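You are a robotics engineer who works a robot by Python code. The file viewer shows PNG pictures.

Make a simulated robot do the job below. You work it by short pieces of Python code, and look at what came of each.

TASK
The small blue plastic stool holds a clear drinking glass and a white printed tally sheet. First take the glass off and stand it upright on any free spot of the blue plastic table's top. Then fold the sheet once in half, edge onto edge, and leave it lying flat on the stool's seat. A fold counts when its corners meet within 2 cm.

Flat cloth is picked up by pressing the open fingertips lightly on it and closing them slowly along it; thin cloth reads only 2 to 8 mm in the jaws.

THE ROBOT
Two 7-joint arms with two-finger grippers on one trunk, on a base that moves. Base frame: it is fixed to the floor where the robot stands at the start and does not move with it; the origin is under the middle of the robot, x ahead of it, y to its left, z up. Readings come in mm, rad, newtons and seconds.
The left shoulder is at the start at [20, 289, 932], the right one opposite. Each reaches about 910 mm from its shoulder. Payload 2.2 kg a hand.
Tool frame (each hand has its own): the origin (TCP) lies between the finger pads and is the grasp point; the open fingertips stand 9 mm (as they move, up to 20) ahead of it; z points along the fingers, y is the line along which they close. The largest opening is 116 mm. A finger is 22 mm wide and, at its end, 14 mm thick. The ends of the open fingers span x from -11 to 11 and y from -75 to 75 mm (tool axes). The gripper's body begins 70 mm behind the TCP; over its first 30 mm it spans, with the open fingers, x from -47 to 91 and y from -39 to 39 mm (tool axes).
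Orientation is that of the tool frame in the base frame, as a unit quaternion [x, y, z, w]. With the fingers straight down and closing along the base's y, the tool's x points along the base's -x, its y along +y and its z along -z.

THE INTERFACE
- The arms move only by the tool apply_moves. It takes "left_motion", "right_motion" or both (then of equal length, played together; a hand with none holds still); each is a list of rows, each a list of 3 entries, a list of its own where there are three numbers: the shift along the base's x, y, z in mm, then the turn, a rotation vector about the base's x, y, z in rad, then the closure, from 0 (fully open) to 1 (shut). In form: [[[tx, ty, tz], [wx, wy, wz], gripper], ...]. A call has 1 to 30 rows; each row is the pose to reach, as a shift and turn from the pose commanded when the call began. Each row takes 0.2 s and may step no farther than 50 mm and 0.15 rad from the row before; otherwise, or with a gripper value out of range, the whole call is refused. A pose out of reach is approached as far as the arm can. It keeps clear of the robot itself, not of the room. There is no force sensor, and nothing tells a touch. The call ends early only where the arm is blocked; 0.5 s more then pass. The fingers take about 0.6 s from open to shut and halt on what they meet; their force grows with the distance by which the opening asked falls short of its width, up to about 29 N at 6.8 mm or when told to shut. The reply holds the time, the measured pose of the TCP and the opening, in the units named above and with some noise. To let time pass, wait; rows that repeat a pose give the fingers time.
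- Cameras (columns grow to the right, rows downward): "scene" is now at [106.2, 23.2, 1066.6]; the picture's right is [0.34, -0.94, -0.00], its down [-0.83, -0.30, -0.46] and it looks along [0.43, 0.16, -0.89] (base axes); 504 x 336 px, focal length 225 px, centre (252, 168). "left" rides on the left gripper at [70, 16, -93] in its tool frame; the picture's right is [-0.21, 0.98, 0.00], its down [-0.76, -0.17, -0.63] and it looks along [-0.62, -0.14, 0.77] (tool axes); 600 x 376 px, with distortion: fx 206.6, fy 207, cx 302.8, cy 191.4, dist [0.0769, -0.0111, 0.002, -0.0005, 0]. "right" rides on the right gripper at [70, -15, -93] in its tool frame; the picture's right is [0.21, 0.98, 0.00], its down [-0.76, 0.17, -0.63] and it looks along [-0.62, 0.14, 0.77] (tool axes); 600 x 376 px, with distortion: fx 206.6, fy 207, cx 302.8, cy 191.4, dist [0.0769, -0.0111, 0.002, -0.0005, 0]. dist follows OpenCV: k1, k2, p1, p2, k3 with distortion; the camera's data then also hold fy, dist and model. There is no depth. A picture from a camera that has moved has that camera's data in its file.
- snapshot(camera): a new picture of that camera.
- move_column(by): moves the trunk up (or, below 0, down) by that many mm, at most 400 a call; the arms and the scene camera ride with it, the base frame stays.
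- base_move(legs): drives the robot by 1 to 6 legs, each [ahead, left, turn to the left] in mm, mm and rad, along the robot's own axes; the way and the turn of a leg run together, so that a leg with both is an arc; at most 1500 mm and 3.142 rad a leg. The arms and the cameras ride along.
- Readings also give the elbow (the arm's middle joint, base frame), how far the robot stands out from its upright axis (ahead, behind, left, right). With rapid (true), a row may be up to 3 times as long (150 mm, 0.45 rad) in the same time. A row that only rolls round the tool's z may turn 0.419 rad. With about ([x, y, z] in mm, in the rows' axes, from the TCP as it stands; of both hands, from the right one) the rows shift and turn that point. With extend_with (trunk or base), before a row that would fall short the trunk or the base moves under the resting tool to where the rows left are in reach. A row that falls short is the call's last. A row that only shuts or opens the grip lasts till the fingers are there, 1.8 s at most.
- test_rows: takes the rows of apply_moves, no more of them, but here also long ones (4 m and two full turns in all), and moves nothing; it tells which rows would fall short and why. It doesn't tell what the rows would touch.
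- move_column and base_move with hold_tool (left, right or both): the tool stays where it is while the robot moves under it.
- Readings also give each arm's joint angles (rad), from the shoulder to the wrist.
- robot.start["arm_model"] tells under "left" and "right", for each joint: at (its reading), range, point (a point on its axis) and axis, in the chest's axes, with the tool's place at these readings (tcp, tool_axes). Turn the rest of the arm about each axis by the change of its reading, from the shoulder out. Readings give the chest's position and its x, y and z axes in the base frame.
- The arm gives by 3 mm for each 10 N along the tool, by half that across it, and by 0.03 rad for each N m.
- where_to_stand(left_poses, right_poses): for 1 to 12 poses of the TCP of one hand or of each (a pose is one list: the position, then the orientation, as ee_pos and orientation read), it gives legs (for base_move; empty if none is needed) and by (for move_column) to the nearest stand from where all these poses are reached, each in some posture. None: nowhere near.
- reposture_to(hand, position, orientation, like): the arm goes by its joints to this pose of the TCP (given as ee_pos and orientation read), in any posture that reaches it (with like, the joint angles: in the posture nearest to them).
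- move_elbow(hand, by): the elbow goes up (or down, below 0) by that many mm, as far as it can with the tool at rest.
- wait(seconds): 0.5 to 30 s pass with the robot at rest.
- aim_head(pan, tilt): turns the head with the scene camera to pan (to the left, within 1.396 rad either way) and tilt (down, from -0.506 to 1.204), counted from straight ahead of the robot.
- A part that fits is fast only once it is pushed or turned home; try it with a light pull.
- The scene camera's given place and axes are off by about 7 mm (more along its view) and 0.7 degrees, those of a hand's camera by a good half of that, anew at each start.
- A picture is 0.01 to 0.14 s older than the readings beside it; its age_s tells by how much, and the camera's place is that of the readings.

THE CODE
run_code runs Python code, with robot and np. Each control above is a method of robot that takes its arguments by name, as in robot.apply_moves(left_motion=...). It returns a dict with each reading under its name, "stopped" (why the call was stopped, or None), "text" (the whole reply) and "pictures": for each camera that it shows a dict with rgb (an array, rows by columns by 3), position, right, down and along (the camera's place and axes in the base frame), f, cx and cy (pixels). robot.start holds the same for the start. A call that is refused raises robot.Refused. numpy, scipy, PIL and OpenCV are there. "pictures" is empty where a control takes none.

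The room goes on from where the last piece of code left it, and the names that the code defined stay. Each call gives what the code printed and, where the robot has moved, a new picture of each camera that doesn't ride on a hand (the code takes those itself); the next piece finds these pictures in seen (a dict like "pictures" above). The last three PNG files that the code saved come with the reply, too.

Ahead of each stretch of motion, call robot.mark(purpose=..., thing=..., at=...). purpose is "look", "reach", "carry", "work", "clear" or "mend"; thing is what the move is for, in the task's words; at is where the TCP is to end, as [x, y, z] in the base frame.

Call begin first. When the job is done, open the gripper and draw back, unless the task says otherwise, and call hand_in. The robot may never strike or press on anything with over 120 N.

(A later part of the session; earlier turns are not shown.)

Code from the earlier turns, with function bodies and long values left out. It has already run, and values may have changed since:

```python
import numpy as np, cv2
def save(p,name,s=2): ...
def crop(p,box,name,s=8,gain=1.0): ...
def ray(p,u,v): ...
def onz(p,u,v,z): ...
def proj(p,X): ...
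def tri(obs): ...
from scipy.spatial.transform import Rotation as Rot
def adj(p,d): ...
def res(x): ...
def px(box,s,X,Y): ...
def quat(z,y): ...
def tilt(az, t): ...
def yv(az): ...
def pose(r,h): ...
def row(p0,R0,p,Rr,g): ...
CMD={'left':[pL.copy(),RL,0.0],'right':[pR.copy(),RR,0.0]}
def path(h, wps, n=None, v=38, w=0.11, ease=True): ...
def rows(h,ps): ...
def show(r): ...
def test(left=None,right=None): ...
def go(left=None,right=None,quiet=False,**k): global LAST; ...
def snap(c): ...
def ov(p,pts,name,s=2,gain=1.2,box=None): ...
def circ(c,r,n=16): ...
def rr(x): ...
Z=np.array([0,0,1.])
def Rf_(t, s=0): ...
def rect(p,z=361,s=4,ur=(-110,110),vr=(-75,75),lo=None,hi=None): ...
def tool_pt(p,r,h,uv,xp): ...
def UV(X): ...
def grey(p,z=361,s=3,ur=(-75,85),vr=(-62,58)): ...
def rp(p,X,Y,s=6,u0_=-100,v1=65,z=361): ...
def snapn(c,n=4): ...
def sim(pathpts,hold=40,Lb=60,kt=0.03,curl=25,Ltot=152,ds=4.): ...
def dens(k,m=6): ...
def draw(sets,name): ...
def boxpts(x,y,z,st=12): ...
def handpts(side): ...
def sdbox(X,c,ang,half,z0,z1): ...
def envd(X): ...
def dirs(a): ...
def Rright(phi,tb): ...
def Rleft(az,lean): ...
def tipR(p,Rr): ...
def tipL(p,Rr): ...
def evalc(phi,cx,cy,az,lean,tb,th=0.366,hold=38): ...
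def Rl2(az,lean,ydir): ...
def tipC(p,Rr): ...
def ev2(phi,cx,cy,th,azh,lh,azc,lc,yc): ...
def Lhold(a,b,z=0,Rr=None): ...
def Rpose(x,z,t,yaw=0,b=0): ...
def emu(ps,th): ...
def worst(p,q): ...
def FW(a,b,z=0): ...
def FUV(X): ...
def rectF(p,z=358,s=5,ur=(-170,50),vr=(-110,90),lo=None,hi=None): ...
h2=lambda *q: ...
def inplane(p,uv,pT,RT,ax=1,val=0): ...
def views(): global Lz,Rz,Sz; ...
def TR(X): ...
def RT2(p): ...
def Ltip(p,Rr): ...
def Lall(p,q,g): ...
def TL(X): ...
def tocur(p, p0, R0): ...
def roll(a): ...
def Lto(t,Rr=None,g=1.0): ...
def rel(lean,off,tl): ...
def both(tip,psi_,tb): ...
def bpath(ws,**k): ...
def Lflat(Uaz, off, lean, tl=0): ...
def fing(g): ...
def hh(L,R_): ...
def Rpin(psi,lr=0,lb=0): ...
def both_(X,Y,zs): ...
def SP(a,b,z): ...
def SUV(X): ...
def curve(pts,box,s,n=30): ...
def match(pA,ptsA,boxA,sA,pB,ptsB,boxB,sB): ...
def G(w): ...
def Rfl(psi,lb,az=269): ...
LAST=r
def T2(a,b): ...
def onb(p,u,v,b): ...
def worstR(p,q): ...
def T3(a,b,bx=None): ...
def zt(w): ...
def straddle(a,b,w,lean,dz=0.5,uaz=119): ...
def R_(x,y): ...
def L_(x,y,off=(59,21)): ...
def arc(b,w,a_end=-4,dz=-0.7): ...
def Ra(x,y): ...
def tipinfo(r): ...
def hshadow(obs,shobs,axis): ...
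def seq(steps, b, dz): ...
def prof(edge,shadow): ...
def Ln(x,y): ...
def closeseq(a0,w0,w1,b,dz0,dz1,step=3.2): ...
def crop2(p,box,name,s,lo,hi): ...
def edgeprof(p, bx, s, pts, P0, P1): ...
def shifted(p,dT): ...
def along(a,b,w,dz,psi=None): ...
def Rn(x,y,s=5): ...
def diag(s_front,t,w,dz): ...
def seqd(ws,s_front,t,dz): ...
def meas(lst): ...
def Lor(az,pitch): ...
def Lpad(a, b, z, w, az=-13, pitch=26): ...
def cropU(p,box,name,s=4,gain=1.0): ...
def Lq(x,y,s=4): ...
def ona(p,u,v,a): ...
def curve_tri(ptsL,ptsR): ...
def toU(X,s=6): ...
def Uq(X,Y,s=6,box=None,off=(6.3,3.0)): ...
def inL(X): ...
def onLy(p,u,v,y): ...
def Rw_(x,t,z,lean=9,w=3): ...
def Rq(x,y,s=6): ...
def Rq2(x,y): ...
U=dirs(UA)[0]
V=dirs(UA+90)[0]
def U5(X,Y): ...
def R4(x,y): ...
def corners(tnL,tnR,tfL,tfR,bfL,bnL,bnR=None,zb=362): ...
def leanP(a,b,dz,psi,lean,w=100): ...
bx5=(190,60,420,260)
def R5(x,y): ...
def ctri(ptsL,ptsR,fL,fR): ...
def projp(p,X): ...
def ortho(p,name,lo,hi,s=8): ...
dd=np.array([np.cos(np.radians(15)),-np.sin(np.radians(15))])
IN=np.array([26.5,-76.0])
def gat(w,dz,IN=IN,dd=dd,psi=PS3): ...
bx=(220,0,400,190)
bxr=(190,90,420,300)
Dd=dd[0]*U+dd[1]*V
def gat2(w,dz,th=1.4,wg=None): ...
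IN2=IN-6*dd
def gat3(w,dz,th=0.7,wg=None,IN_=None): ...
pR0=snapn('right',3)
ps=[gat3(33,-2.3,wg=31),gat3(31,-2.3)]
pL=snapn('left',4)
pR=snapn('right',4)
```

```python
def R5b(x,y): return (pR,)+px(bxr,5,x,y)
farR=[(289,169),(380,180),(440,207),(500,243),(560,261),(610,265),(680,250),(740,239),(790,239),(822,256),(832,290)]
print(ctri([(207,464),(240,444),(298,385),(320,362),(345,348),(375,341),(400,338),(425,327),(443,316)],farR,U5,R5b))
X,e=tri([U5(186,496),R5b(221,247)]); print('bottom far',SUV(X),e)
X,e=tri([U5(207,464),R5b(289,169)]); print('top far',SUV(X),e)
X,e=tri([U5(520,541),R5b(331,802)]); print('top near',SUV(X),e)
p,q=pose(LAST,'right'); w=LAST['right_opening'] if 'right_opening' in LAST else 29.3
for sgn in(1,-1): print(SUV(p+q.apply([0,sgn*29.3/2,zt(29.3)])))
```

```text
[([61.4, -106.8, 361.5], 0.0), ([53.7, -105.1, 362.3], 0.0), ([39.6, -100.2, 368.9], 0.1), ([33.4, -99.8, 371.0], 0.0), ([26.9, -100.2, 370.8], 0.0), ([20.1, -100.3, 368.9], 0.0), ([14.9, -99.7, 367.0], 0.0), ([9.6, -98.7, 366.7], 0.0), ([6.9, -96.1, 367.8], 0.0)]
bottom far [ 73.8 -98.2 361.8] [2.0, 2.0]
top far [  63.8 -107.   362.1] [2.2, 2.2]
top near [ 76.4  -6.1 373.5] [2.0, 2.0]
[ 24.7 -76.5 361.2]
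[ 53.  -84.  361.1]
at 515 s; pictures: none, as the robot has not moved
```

```python
OUT=np.array([52.0,-83.5]); IN3=OUT-dd*36
ps=[gat3(32,-1.6,0.9,wg=36,IN_=OUT-dd*32),gat3(36,-1.6,0.9,IN_=IN3),gat3(36,-1.6,0.9,IN_=IN3),gat3(36,-2.2,-0.1,IN_=IN3),gat3(36,-2.4,-0.2,IN_=IN3)]
r=go(right=ps)
pR0=snapn('right',3)
ps=[gat3(33,-2.4,-0.2,wg=32,IN_=IN3),gat3(31,-2.4,-0.2,wg=32,IN_=IN3)]
r=go(right=ps)
pL=snapn('left',4); pR=snapn('right',4)
crop(pR0,bxr,'R0.png',5); cropU(pL,bx,'L.png',5); crop(pR,bxr,'R.png',5)
```

```text
t 515.8 stopped None
left [529.0, -67.8, 404.0] [-0.55, 0.648, -0.401, 0.342] open 24.6 cmd [529.4 -66.2 405.9] J [0.81, -0.066, 1.393, 1.283, -0.337, 1.155, 0.115] elbow [266.7, 269.7, 599.8]
right [622.7, -94.1, 380.7] [0.974, 0.226, -0.002, -0.004] open 36.9 cmd [622.8 -94.9 377.9] J [1.271, 0.298, 1.262, 1.045, -1.628, -1.082, -2.667] elbow [419.1, -317.0, 740.4]
chest [22.9, 4.2, 863.8] [18.3, 4.2, 0.123] [1.0, 491.0]
t 516.6 stopped None
left [529.1, -67.5, 403.9] [-0.55, 0.648, -0.401, 0.342] open 24.6 cmd [529.4 -66.2 405.9] J [0.81, -0.065, 1.393, 1.283, -0.337, 1.155, 0.115] elbow [266.7, 269.7, 599.8]
right [624.8, -94.8, 382.2] [0.974, 0.226, 0.0, -0.006] open 31.6 cmd [623.9 -97.2 377.9] J [1.272, 0.304, 1.262, 1.045, -1.625, -1.079, -2.672] elbow [421.8, -316.4, 739.0]
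chest [23.0, 4.3, 863.8] [18.3, 4.2, 0.123] [1.0, 491.0]
at 517 s; pictures: scene, R0.png, L.png, R.png
```

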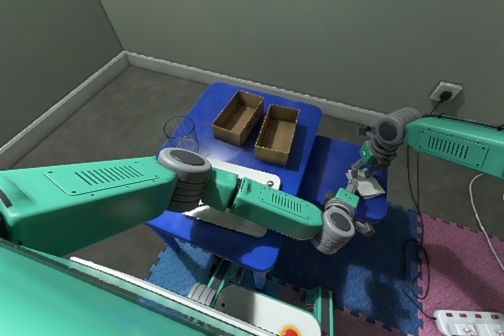

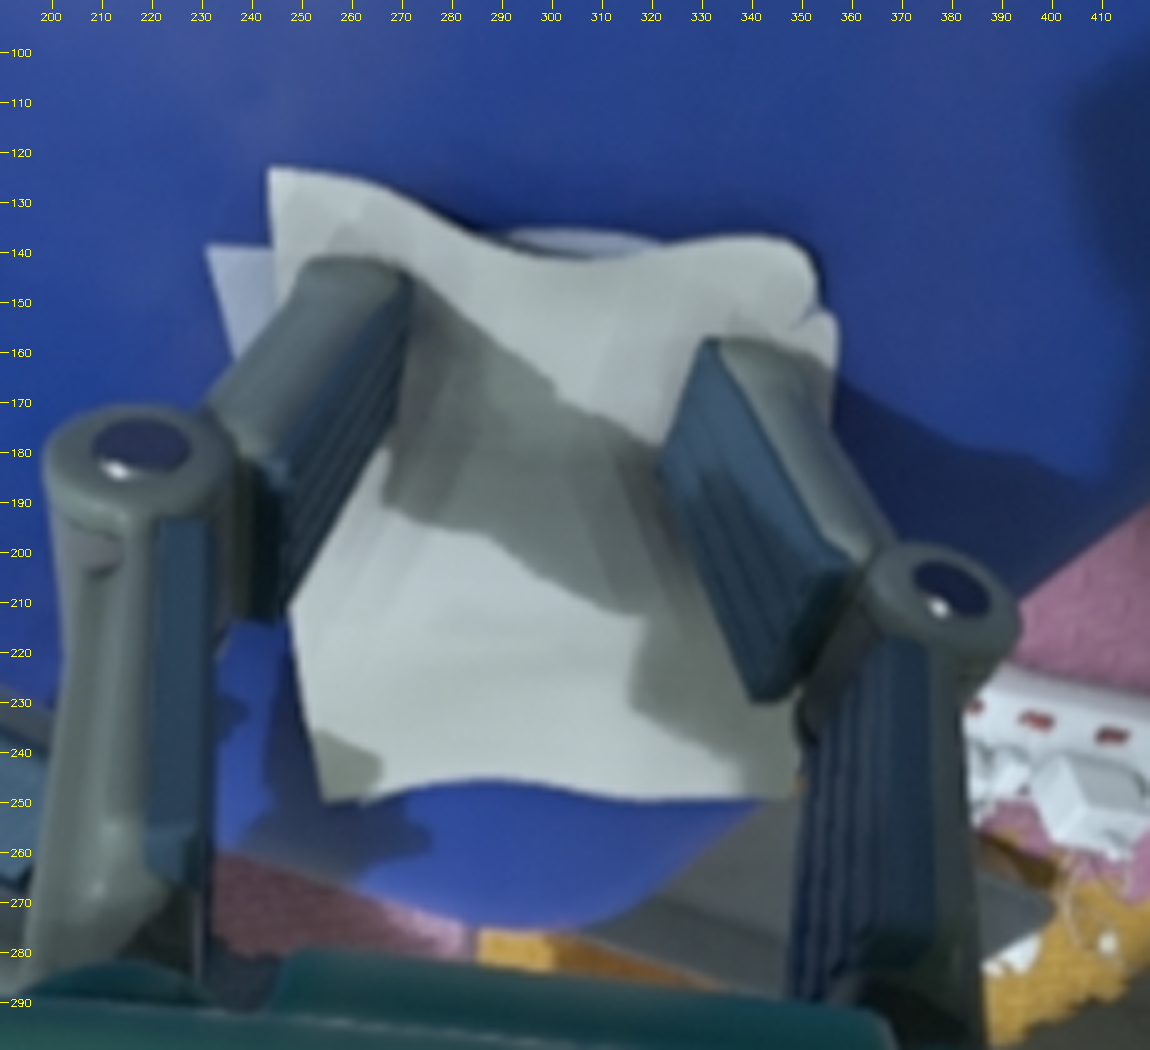

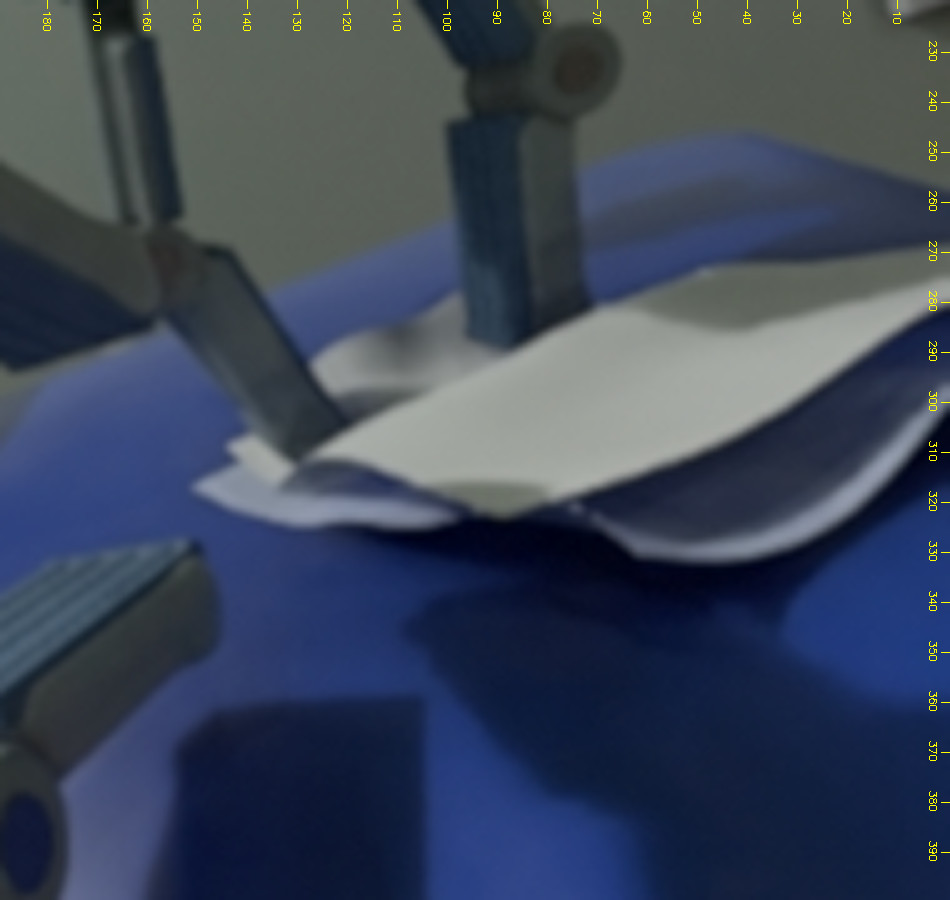

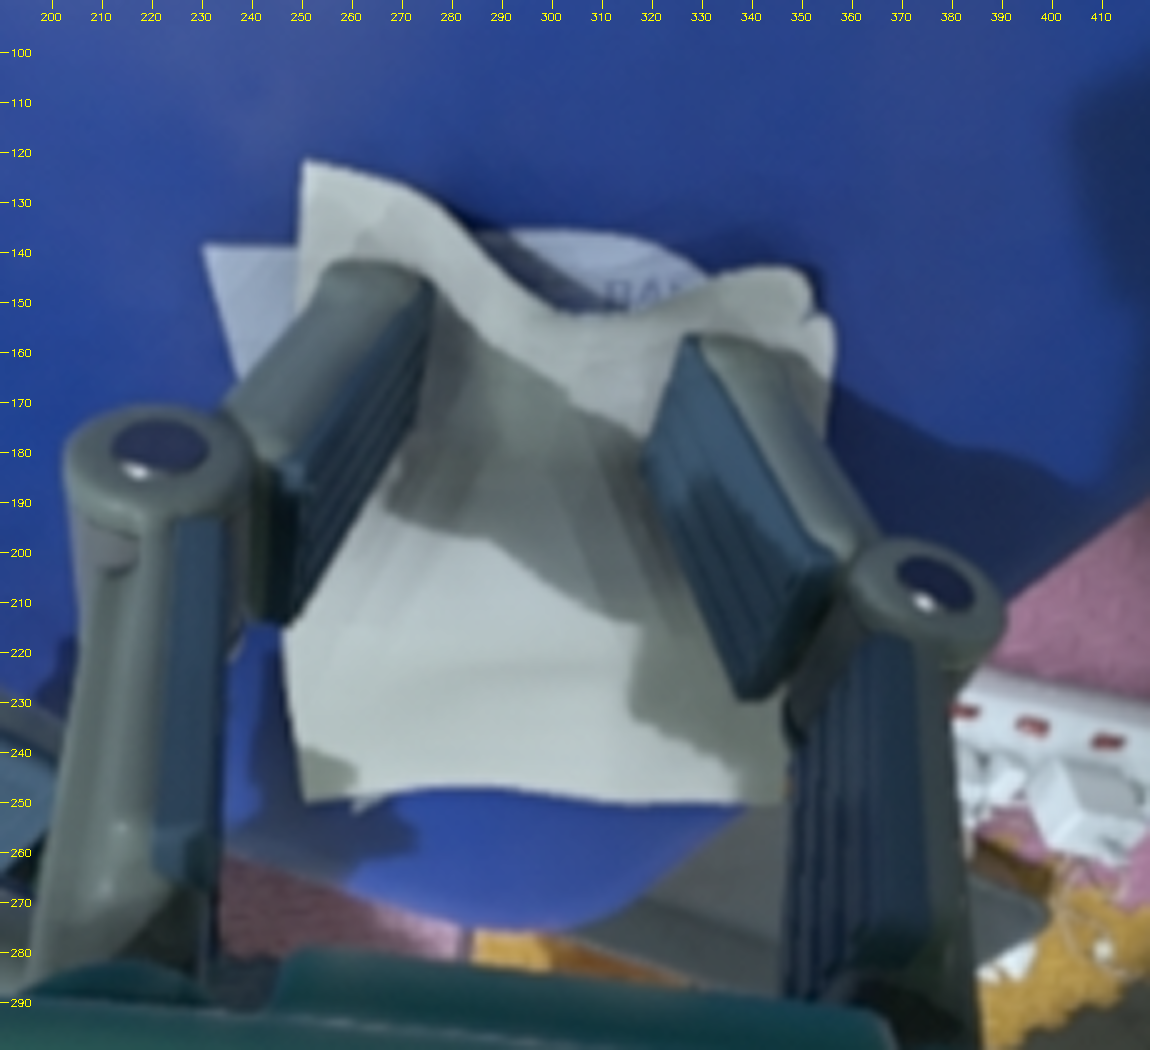

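```python
farR=[(305,160),(380,178),(440,207),(490,265),(530,300),(570,313),(620,313),(670,295),(720,274),(770,265),(800,272),(812,290)]
print(ctri([(226,443),(250,430),(311,368),(325,347),(350,335),(380,325),(410,316),(435,305),(450,294)],farR,U5,R5b))
X,e=tri([U5(191,487),R5b(202,243)]); print('bottom far',SUV(X),e)
X,e=tri([U5(226,443),R5b(305,160)]); print('top far',SUV(X),e)
X,e=tri([U5(505,519),R5b(303,802)]); print('top near',SUV(X),e)
X,e=tri([U5(638,556),R5b(354,812)]); print('bottom near',SUV(X),e)
p,q=pose(LAST,'right')
for sgn in(1,-1): print(SUV(p+q.apply([0,sgn*31.6/2,zt(31.6)])))
for q_ in farR: print(q_,SUV(onb(*R5b(*q_),-100)))
```

```text
[([55.8, -106.9, 363.4], 0.0), ([50.5, -105.4, 363.8], 0.1), ([37.4, -97.0, 371.8], 0.0), ([33.7, -95.7, 374.6], 0.0), ([28.5, -94.3, 374.6], 0.0), ([21.5, -94.8, 373.2], 0.0), ([13.3, -96.7, 371.1], 0.0), ([7.3, -96.7, 370.5], 0.0), ([4.5, -95.1, 371.5], 0.0)]
bottom far [ 71.7 -98.  362.9] [1.5, 1.5]
top far [  57.6 -107.3  363.7] [1.7, 1.7]
top near [ 75.6  -8.  375.7] [1.7, 1.7]
bottom near [ 70.4   2.2 370.6] [1.3, 1.3]
[ 18.3 -76.4 361.1]
[ 48.8 -84.6 361.5]
(305, 160) [  65.2 -100.   342.1]
(380, 178) [  54.4 -100.   348.9]
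(440, 207) [  45.9 -100.   358.3]
(490, 265) [  39.  -100.   373.9]
(530, 300) [  34.4 -100.   382. ]
(570, 313) [  30.4 -100.   384.9]
(620, 313) [  25.5 -100.   385.2]
(670, 295) [  20.5 -100.   381.9]
(720, 274) [  15.1 -100.   377.8]
(770, 265) [   9.9 -100.   376.2]
(800, 272) [   7.1 -100.   378. ]
(812, 290) [   6.6 -100.   382. ]
at 517 s; pictures: none, as the robot has not moved
```

```python
ps=[gat3(29,-2.4,-0.2,wg=28.3,IN_=IN3),gat3(27.5,-2.4,-0.2,wg=28.3,IN_=IN3)]
r=go(right=ps)
pL=snapn('left',4); pR=snapn('right',4)
cropU(pL,bx,'L.png',5); crop(pR,bxr,'R.png',5)
```

```text
t 517.6 stopped None
left [529.1, -67.6, 403.8] [-0.55, 0.648, -0.401, 0.342] open 24.6 cmd [529.4 -66.2 405.9] J [0.81, -0.066, 1.393, 1.283, -0.337, 1.155, 0.115] elbow [266.7, 269.7, 599.8]
right [626.4, -98.4, 381.8] [0.974, 0.227, 0.001, -0.008] open 28.5 cmd [624.7 -98.7 377.8] J [1.272, 0.309, 1.26, 1.049, -1.623, -1.075, -2.677] elbow [421.2, -320.0, 739.1]
chest [22.9, 4.4, 863.8] [18.3, 4.2, 0.123] [1.0, 491.0]
at 518 s; pictures: scene, L.png, R.png
```

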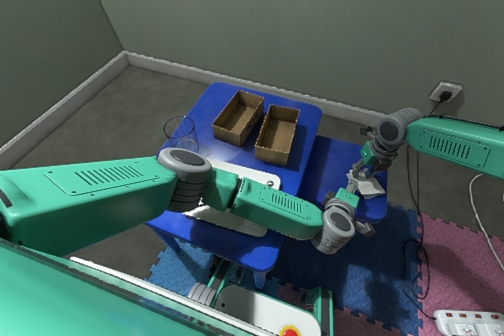

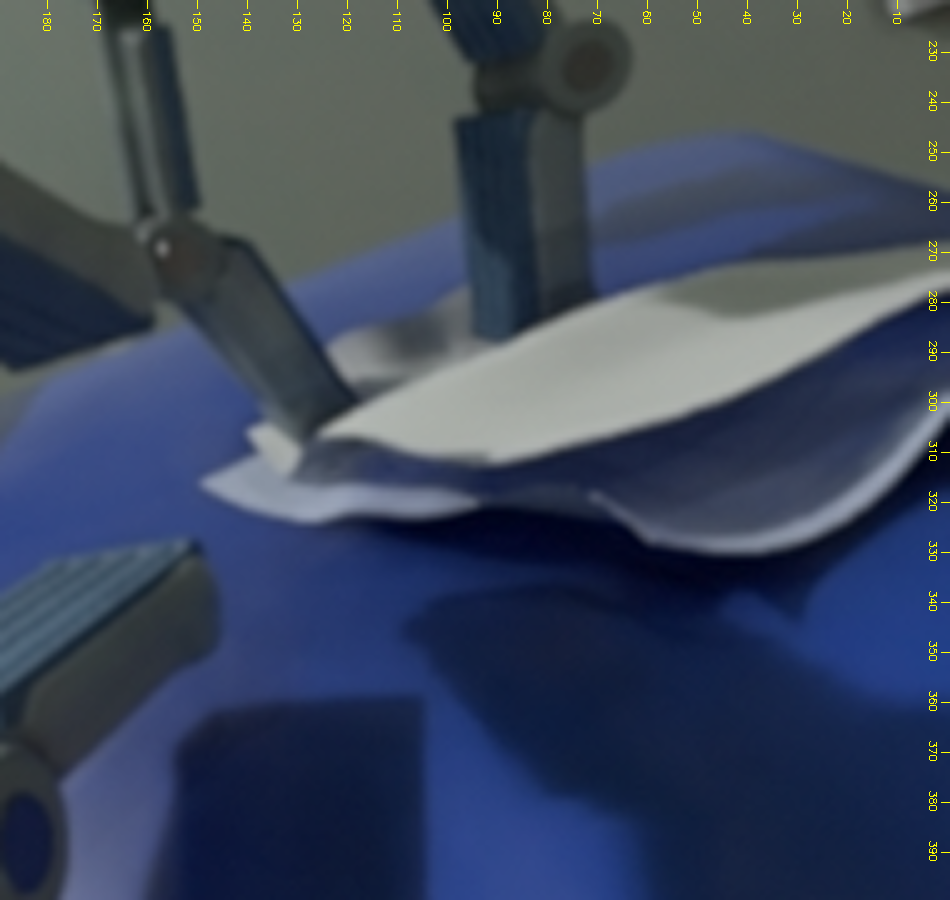

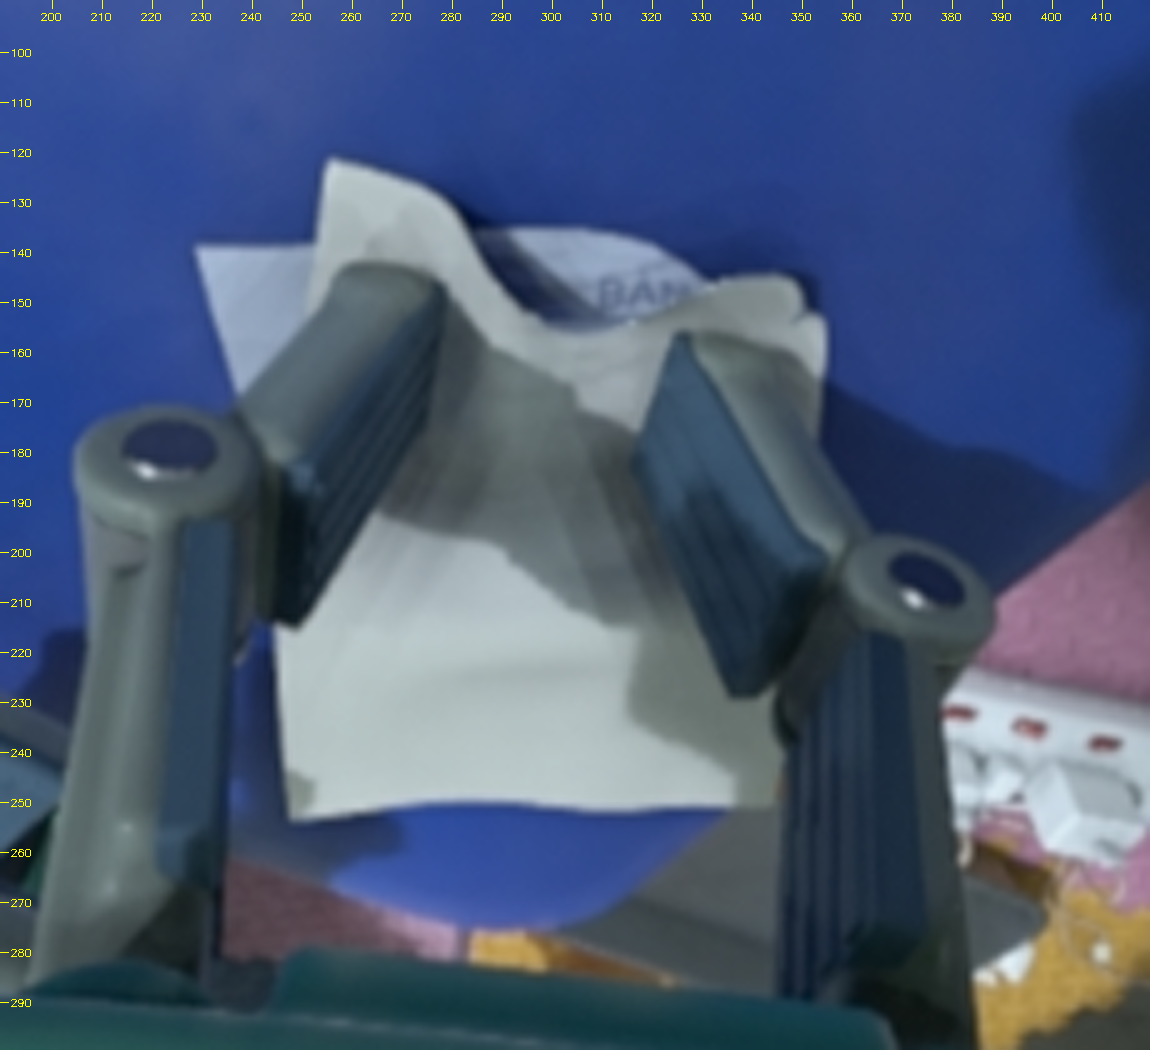

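```python
P=leanP(30,-106,40,340,12)
robot.mark(purpose='clear',thing='white printed tally sheet',at=[float(x) for x in P[0]])
ps=[gat3(31,-1.6,0,wg=34,IN_=IN3),gat3(34,-0.8,0.2,IN_=IN3),gat3(34,1,0.3,IN_=IN3),gat3(34,4,0.3,IN_=IN3),gat3(34,9,0.3,IN_=IN3),gat3(34,17,0.3,IN_=IN3),gat3(34,28,0.3,IN_=IN3)]
CM0=list(CMD['right']); CMD['right']=list(ps[-1]); ps2=path('right',[P],n=4); CMD['right']=CM0
ps2=[(p+Z*dzz,q,G(w)) for (p,q,g),dzz,w in zip(ps2,(7,8,5,0),(45,75,100,100))]
ps=ps+ps2
print(min(hh(CMD['left'],p)[0] for p in ps),test(right=ps)[:200])
r=go(right=ps)
pL=snapn('left',6); pR=snapn('right',6)
bU=(240,0,400,180); cropU(pL,bU,'L.png',6); crop(pR,bx5,'R.png',5)
```

```text
33.0 every row is in reach
t 520.3 stopped None
left [529.2, -67.7, 403.6] [-0.55, 0.648, -0.401, 0.342] open 24.6 cmd [529.4 -66.2 405.9] J [0.81, -0.066, 1.393, 1.283, -0.339, 1.155, 0.115] elbow [267.6, 271.9, 600.3]
right [645.4, -79.9, 412.0] [0.977, 0.182, -0.105, 0.016] open 100.4 cmd [646.3 -80.5 412.6] J [1.267, 0.059, 1.312, 0.553, -1.436, -1.37, -2.883] elbow [419.0, -225.1, 738.8]
chest [24.4, 3.4, 864.5] [18.3, 4.2, 0.123] [1.0, 491.0]
at 520 s; pictures: scene, L.png, R.png
```

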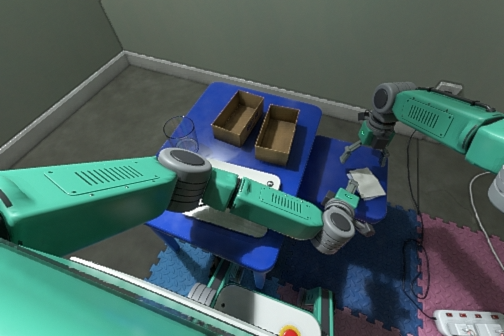

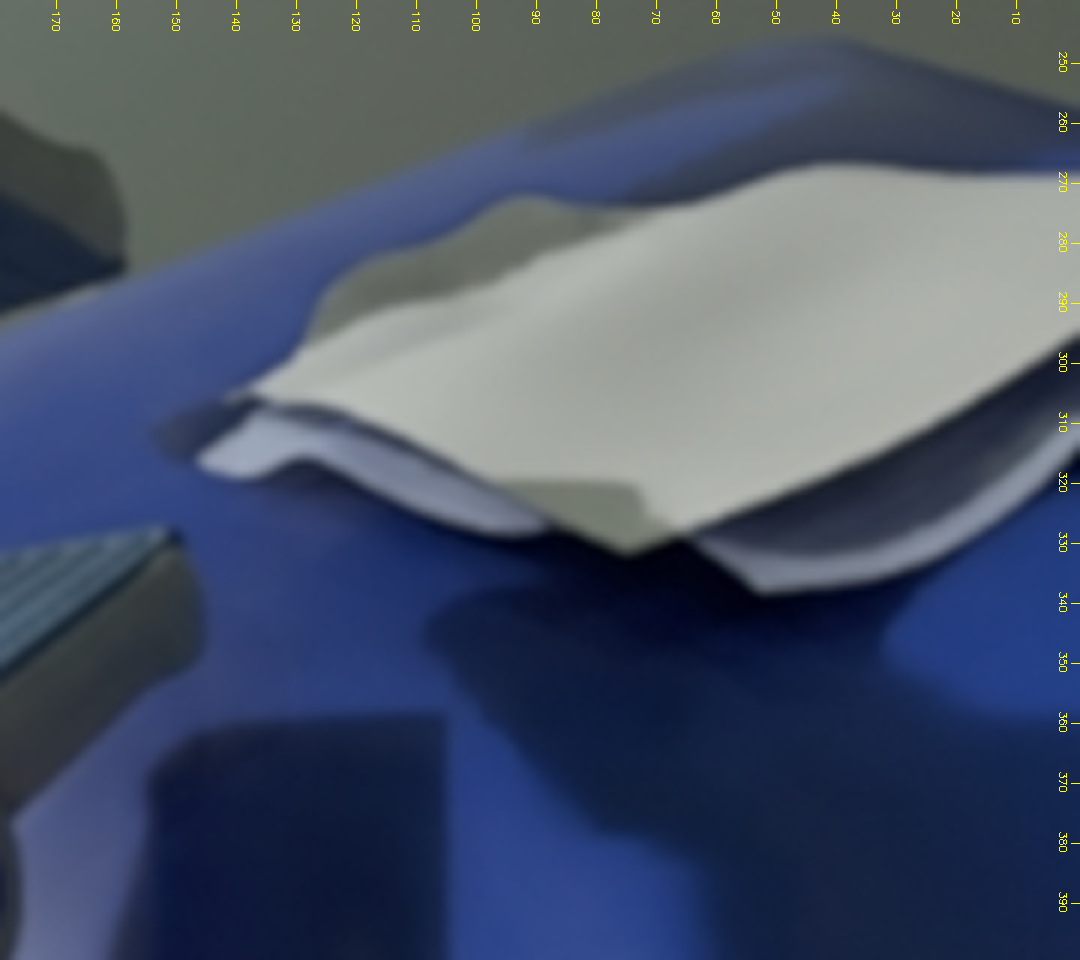

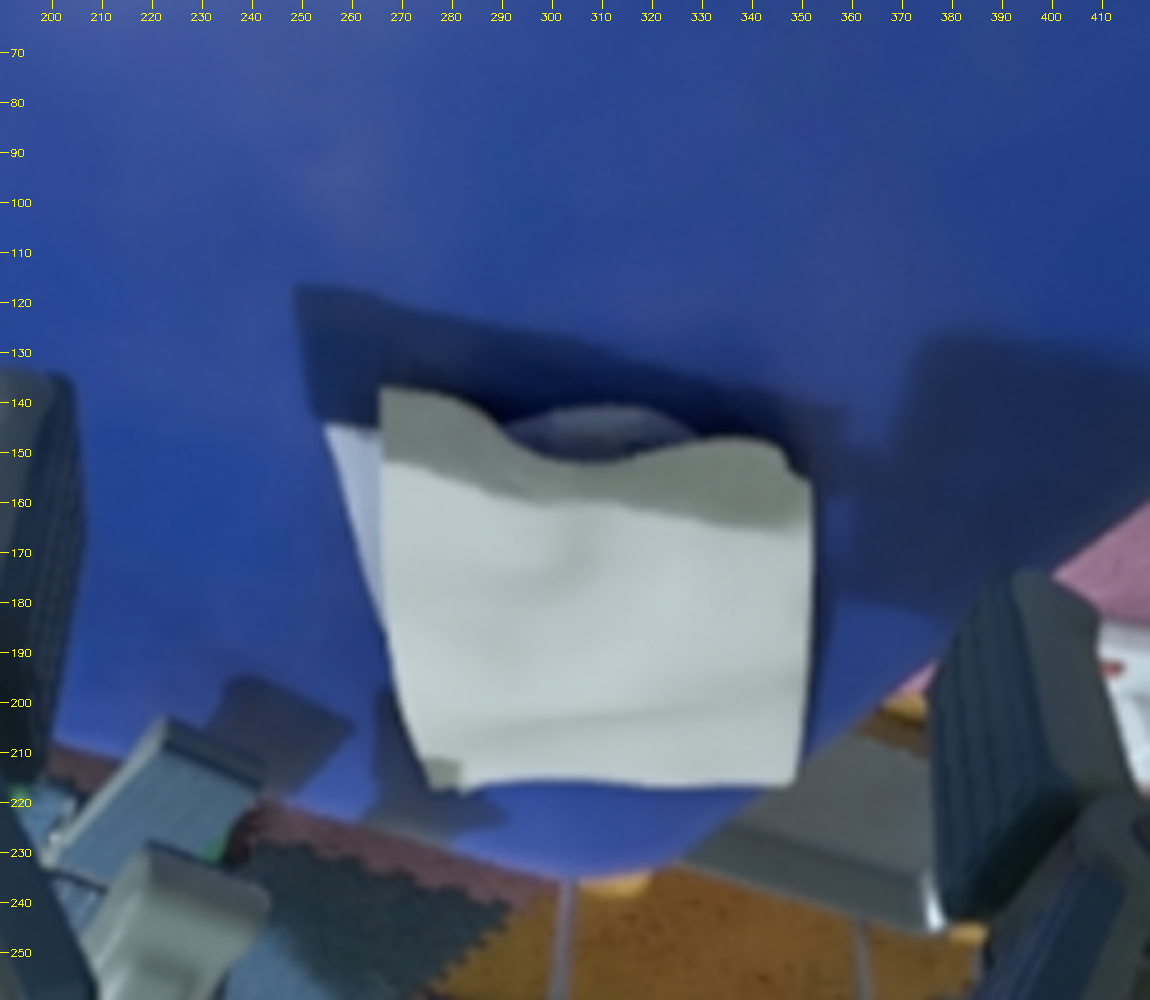

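```python
cropU(pL,(260,80,350,180),'L.png',10); crop2(pR,(240,120,370,230),'R.png',8,20,230)
bf,e=tri([Uq(197,461),R5(324,424)]); print('bottom far',SUV(bf),e)
for c in[(225,400),(240,393)]:
    tf,e=tri([Uq(*c),R5(380,386)]); print('top far',SUV(tf),e,np.linalg.norm(tf-bf).round(1))
tn,e=tri([Uq(628,557),R5(430,790)]); print('top near',SUV(tn),e)
bn,e=tri([Uq(760,595),R5(462,794)]); print('bottom near',SUV(bn),e,np.linalg.norm(tn-bn).round(1))
farR=[(380,386),(440,392),(480,408),(510,440),(550,458),(600,463),(650,453),(700,438),(750,436),(785,452),(792,472),(810,482)]
print('far edge',ctri([(300,350),(315,310),(340,278),(380,255),(430,242),(470,215),(520,197)],farR,Uq,R5))
print('free edge',ctri([(265,400),(310,402),(360,415),(420,445),(480,478),(550,518)],[(380,386),(381,500),(383,620),(400,700),(430,790)],Uq,R5))
print('near edge',ctri([(700,527),(800,487),(900,443),(1000,385),(1075,335)],[(430,790),(480,787),(560,779),(620,781),(700,787),(793,783)],Uq,R5))
```

```text
bottom far [ 68.9 -96.5 361.4] [2.9, 2.9]
top far [  56.7 -104.8  365. ] [3.2, 3.2] 15.1
top far [  55.5 -104.3  365.2] [4.5, 4.5] 15.9
top near [ 74.6  -2.9 369.8] [2.6, 2.6]
bottom near [ 70.2   5.  366. ] [2.1, 2.1] 9.8
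far edge [([41.2, -96.9, 368.3], 0.0), ([35.8, -97.4, 372.9], 0.0), ([29.0, -98.0, 375.4], 0.0), ([20.0, -99.1, 375.2], 0.0), ([10.9, -98.6, 372.9], 0.0), ([3.5, -96.7, 374.2], 0.0), ([-1.1, -90.5, 374.6], 0.3)]
free edge [([68.8, -59.9, 377.8], 0.0), ([69.7, -47.2, 379.4], 0.0), ([70.5, -36.5, 379.3], 0.0), ([71.8, -25.5, 377.8], 0.0), ([73.0, -16.2, 376.2], 0.0), ([73.9, -9.1, 373.0], 1.2)]
near edge [([63.3, -3.4, 368.1], 0.0), ([53.2, -2.7, 366.7], 0.0), ([43.3, -1.4, 366.0], 0.0), ([32.8, -0.5, 366.4], 0.1), ([24.3, -0.1, 367.0], 0.1)]
at 520 s; pictures: L.png, R.png
```

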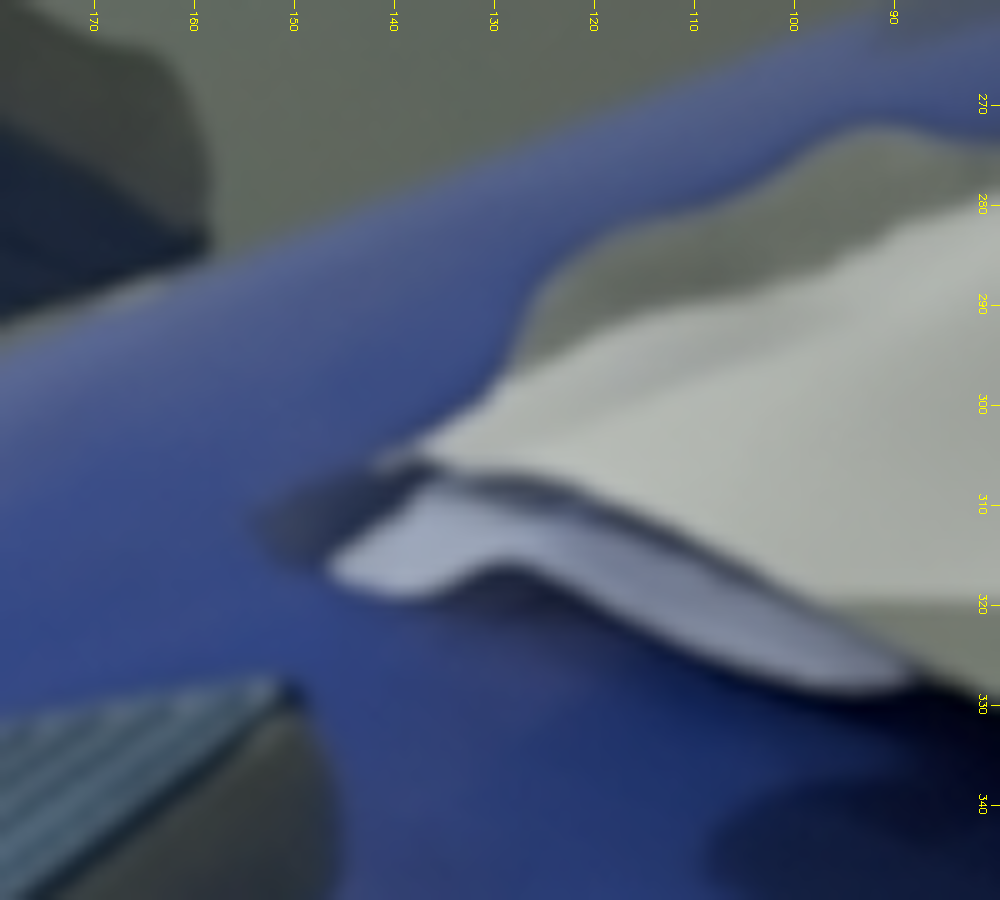

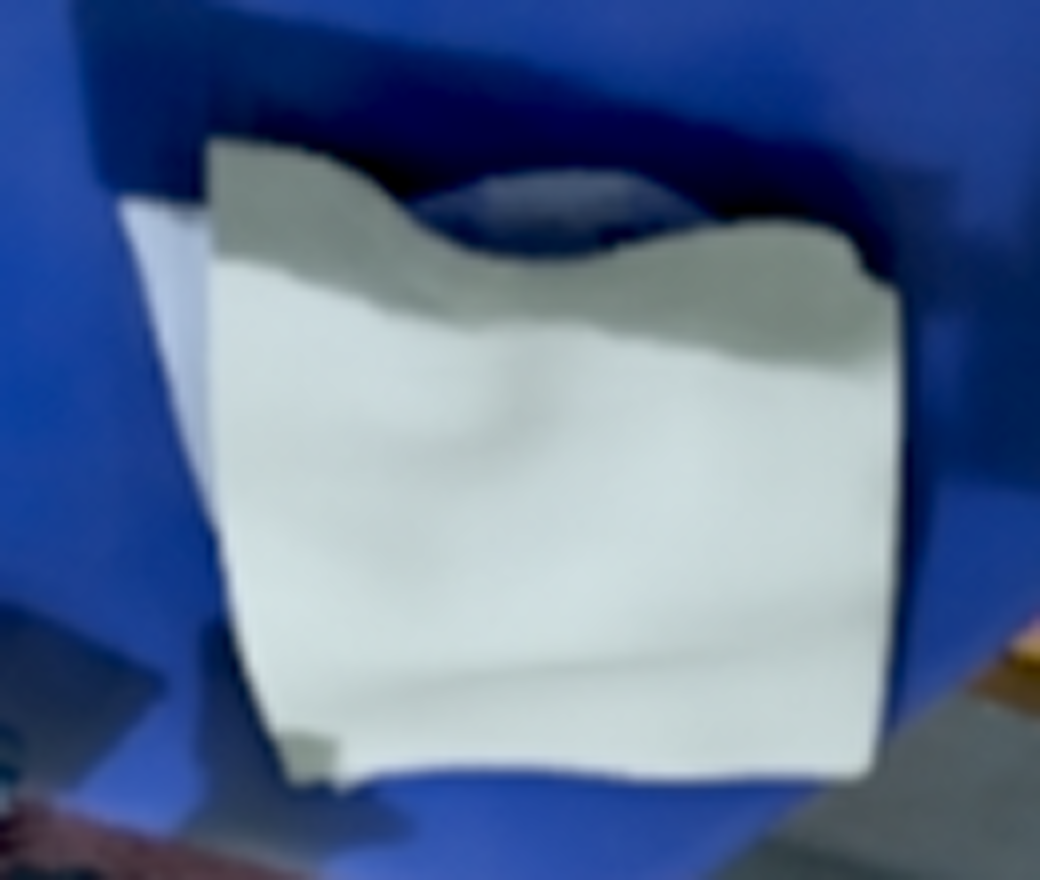

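```python
def R8(x,y): return (pR,)+px((240,120,370,230),8,x,y)
for zt_,zb_ in[(365,361.5),(368,361),(363,363)]:
    A=onz(*R8(206,137),zt_); B=onz(*R8(116,197),zb_); print('far',SUV(A),SUV(B),np.linalg.norm(A-B).round(1))
# free edge: alternate between the two views
FE=[(208,200),(210,400),(214,520),(228,610),(255,700),(288,783)]
for z in(366,372,378): print(z,[SUV(onz(*R8(*q),z))[:2].tolist() for q in FE])
for q in[(265,400),(310,402),(360,415),(420,445),(480,478),(550,518),(628,557)]:
    print(q,[SUV(ona(*Uq(*q),a)).tolist() for a in(62,66,70,74)])
print('fold corners',onz(*R8(877,777),366).round(),onz(*R8(900,292),372).round())
print('seat edge',[onz(*R5(*q),356).round().tolist() for q in[(570,878),(680,860),(780,790),(900,690),(1000,610),(1140,505)]])
```

```text
far [  59.8 -106.1  365. ] [ 71.8 -97.8 361.5] 15.0
far [  58.7 -108.2  368. ] [ 72.  -97.4 361. ] 18.5
far [  60.6 -104.7  363. ] [ 71.1 -98.9 363. ] 12.0
366 [[61.2, -100.0], [68.4, -74.6], [73.3, -55.7], [76.2, -39.0], [77.9, -19.9], [78.4, 0.5]]
372 [[58.9, -104.6], [65.7, -80.4], [70.4, -62.4], [73.2, -46.6], [74.7, -28.3], [75.2, -8.9]]
378 [[56.6, -109.1], [63.0, -86.1], [67.5, -69.1], [70.1, -54.1], [71.6, -36.8], [72.1, -18.4]]
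(265, 400) [[62.0, -73.4, 372.6], [66.0, -65.4, 375.7], [70.0, -57.3, 378.7], [74.0, -49.2, 381.8]]
(310, 402) [[62.0, -61.6, 373.6], [66.0, -54.1, 376.6], [70.0, -46.6, 379.6], [74.0, -39.1, 382.6]]
(360, 415) [[62.0, -51.1, 372.9], [66.0, -44.2, 376.0], [70.0, -37.2, 379.0], [74.0, -30.3, 382.0]]
(420, 445) [[62.0, -41.3, 370.0], [66.0, -34.8, 373.2], [70.0, -28.3, 376.4], [74.0, -21.9, 379.6]]
(480, 478) [[62.0, -32.7, 367.0], [66.0, -26.7, 370.4], [70.0, -20.7, 373.7], [74.0, -14.6, 377.0]]
(550, 518) [[62.0, -23.9, 363.7], [66.0, -18.3, 367.2], [70.0, -12.8, 370.7], [74.0, -7.2, 374.2]]
(628, 557) [[62.0, -15.0, 361.1], [66.0, -9.9, 364.7], [70.0, -4.8, 368.4], [74.0, 0.4, 372.0]]
fold corners [ 586. -177.  366.] [ 654. -116.  372.]
seat edge [[502.0, -172.0, 356.0], [529.0, -189.0, 356.0], [570.0, -187.0, 356.0], [614.0, -180.0, 356.0], [641.0, -176.0, 356.0], [671.0, -173.0, 356.0]]
at 520 s; pictures: none, as the robot has not moved
```

```python
p=pL; a=np.asarray(p['rgb']); print(a.shape)
bL2=(200,0,380,120); cropU(pL,bL2,'L.png',6,gain=1.3)
bR2=(280,150,440,260); crop(pR,bR2,'R.png',7,gain=1.2)
pS=snapn('scene',6); crop(pS,(290,125,410,235),'S.png',8)
```

```text
(376, 600, 3)
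at 520 s; pictures: L.png, R.png, S.png
```

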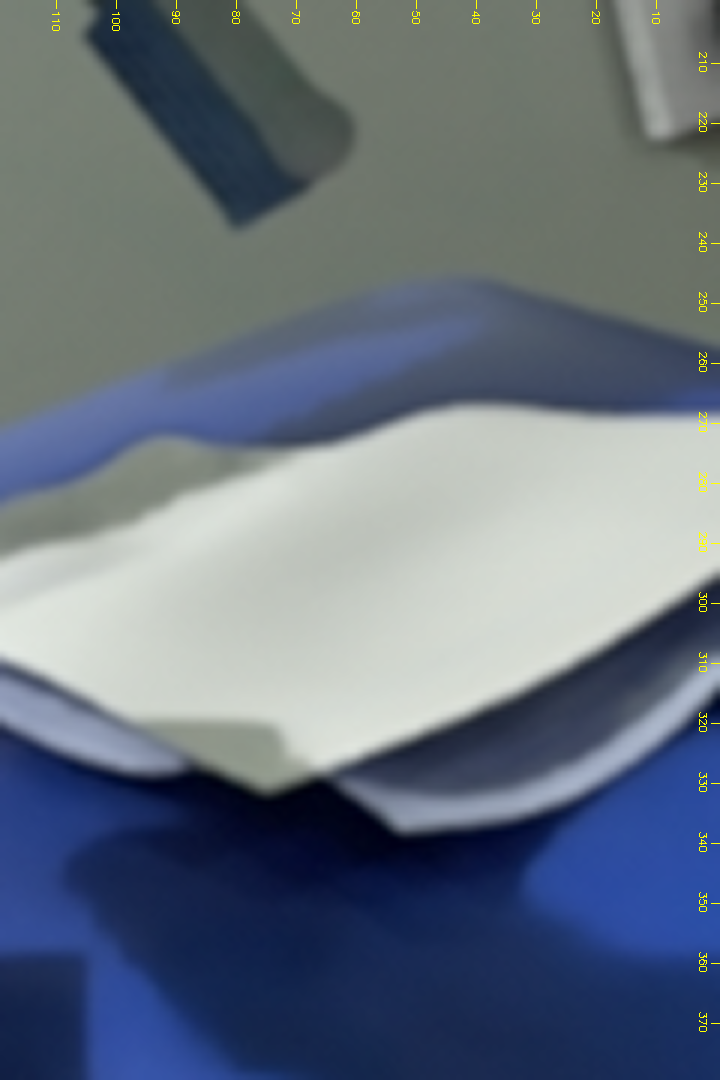

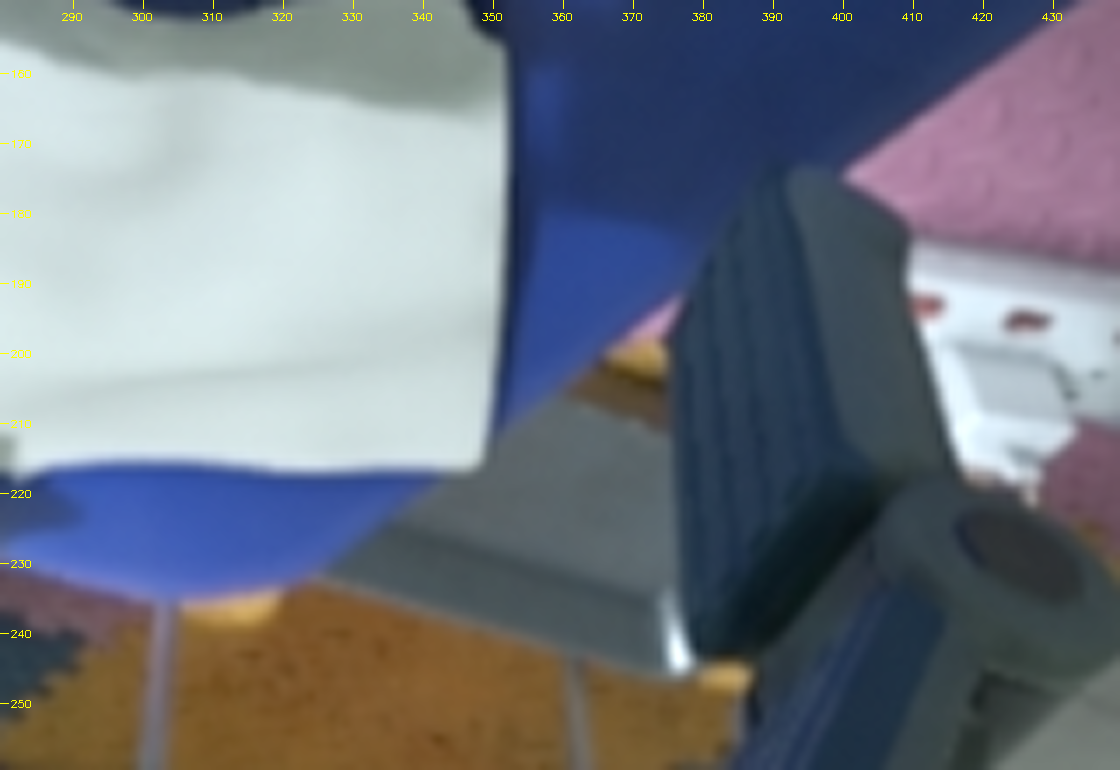

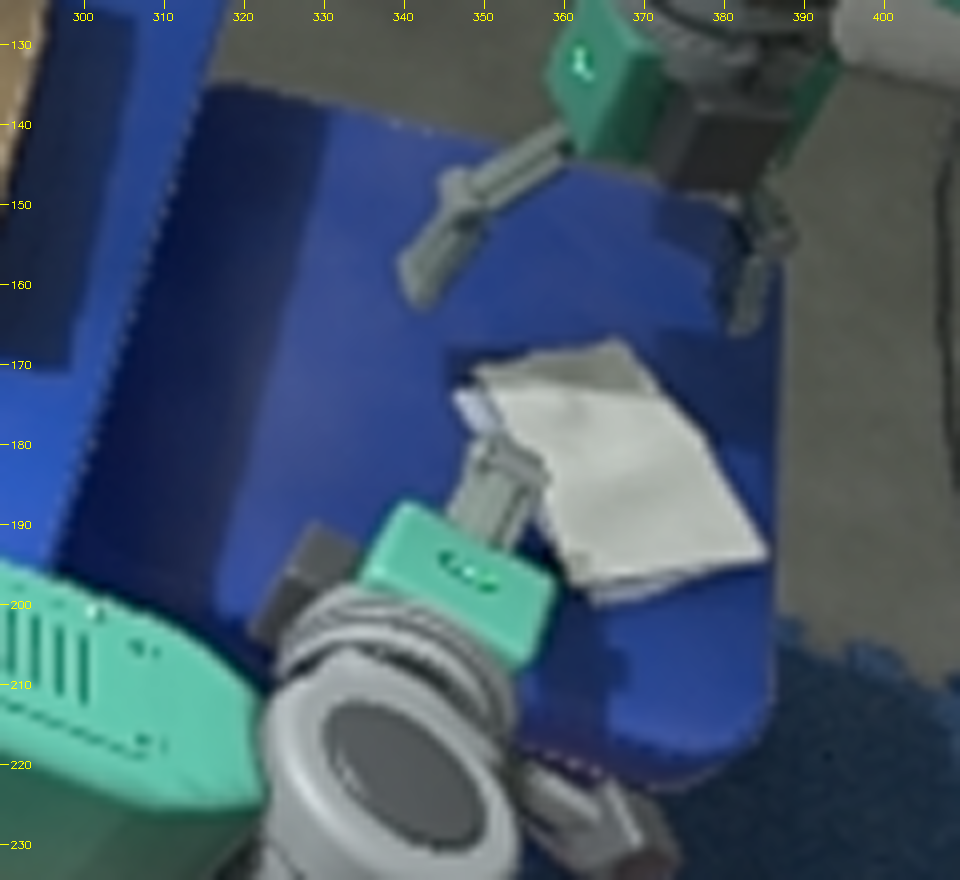

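```python
p0,q0,g0=CMD['left']
wl=[(p0+np.array([-30,5,40]),q0,G(30)),(p0+np.array([-60,12,105]),q0,0.0),(p0+np.array([-95,30,190]),q0,0.0)]
psl=path('left',wl,v=40)
for p in psl: print(p[0].round(),round(114.4-116*p[2]),'table',worst(p[0],p[1])[0],'low finger',round((p[1].apply(fing(p[2]))+p[0])[:,2].min()),'hands',hh(p,CMD['right'])[0])
print(test(left=psl)[:300])
pR_ref=pR
```

```text
[521. -65. 416.] 26 table 45 low finger 384 hands 71.9
[504. -62. 438.] 29 table 48 low finger 404 hands 87.2
[488. -59. 467.] 58 table 57 low finger 420 hands 84.8
[475. -56. 498.] 98 table 73 low finger 434 hands 94.8
[462. -51. 529.] 114 table 87 low finger 457 hands 112.8
[449. -45. 559.] 114 table 108 low finger 487 hands 134.8
[439. -39. 584.] 114 table 121 low finger 512 hands 145.3
[434. -36. 596.] 114 table 128 low finger 524 hands 151.9
every row is in reach
at 520 s; pictures: scene
```

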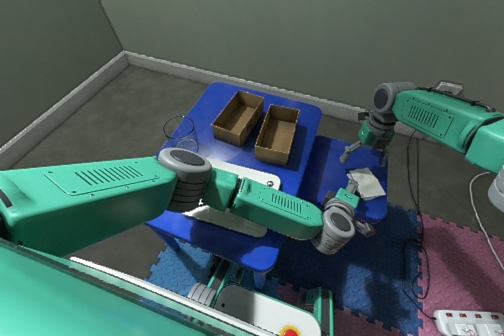

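```python
robot.mark(purpose='clear',thing='white printed tally sheet',at=[float(x) for x in psl[-1][0]])
r=go(left=psl)
r=robot.wait(seconds=3)
pR=snapn('right',6); pL=snapn('left',6)
crop2(pR,(240,120,370,230),'R.png',8,20,230)
crop(pL,(0,0,600,376),'L.png',2)
```

```text
t 522.2 stopped None
left [432.6, -38.1, 594.7] [-0.55, 0.648, -0.402, 0.341] open 114.5 cmd [434.4 -36.2 595.9] J [0.949, 0.07, 1.499, 2.025, -0.168, 1.702, -0.122] elbow [297.2, 324.0, 640.8]
right [645.6, -79.8, 412.1] [0.978, 0.182, -0.104, 0.017] open 100.4 cmd [646.3 -80.5 412.6] J [1.267, 0.059, 1.312, 0.553, -1.438, -1.367, -2.882] elbow [419.0, -225.1, 738.8]
chest [23.6, 2.8, 865.1] [18.3, 4.2, 0.123] [1.0, 491.0]
at 525 s; pictures: scene, R.png, L.png
```

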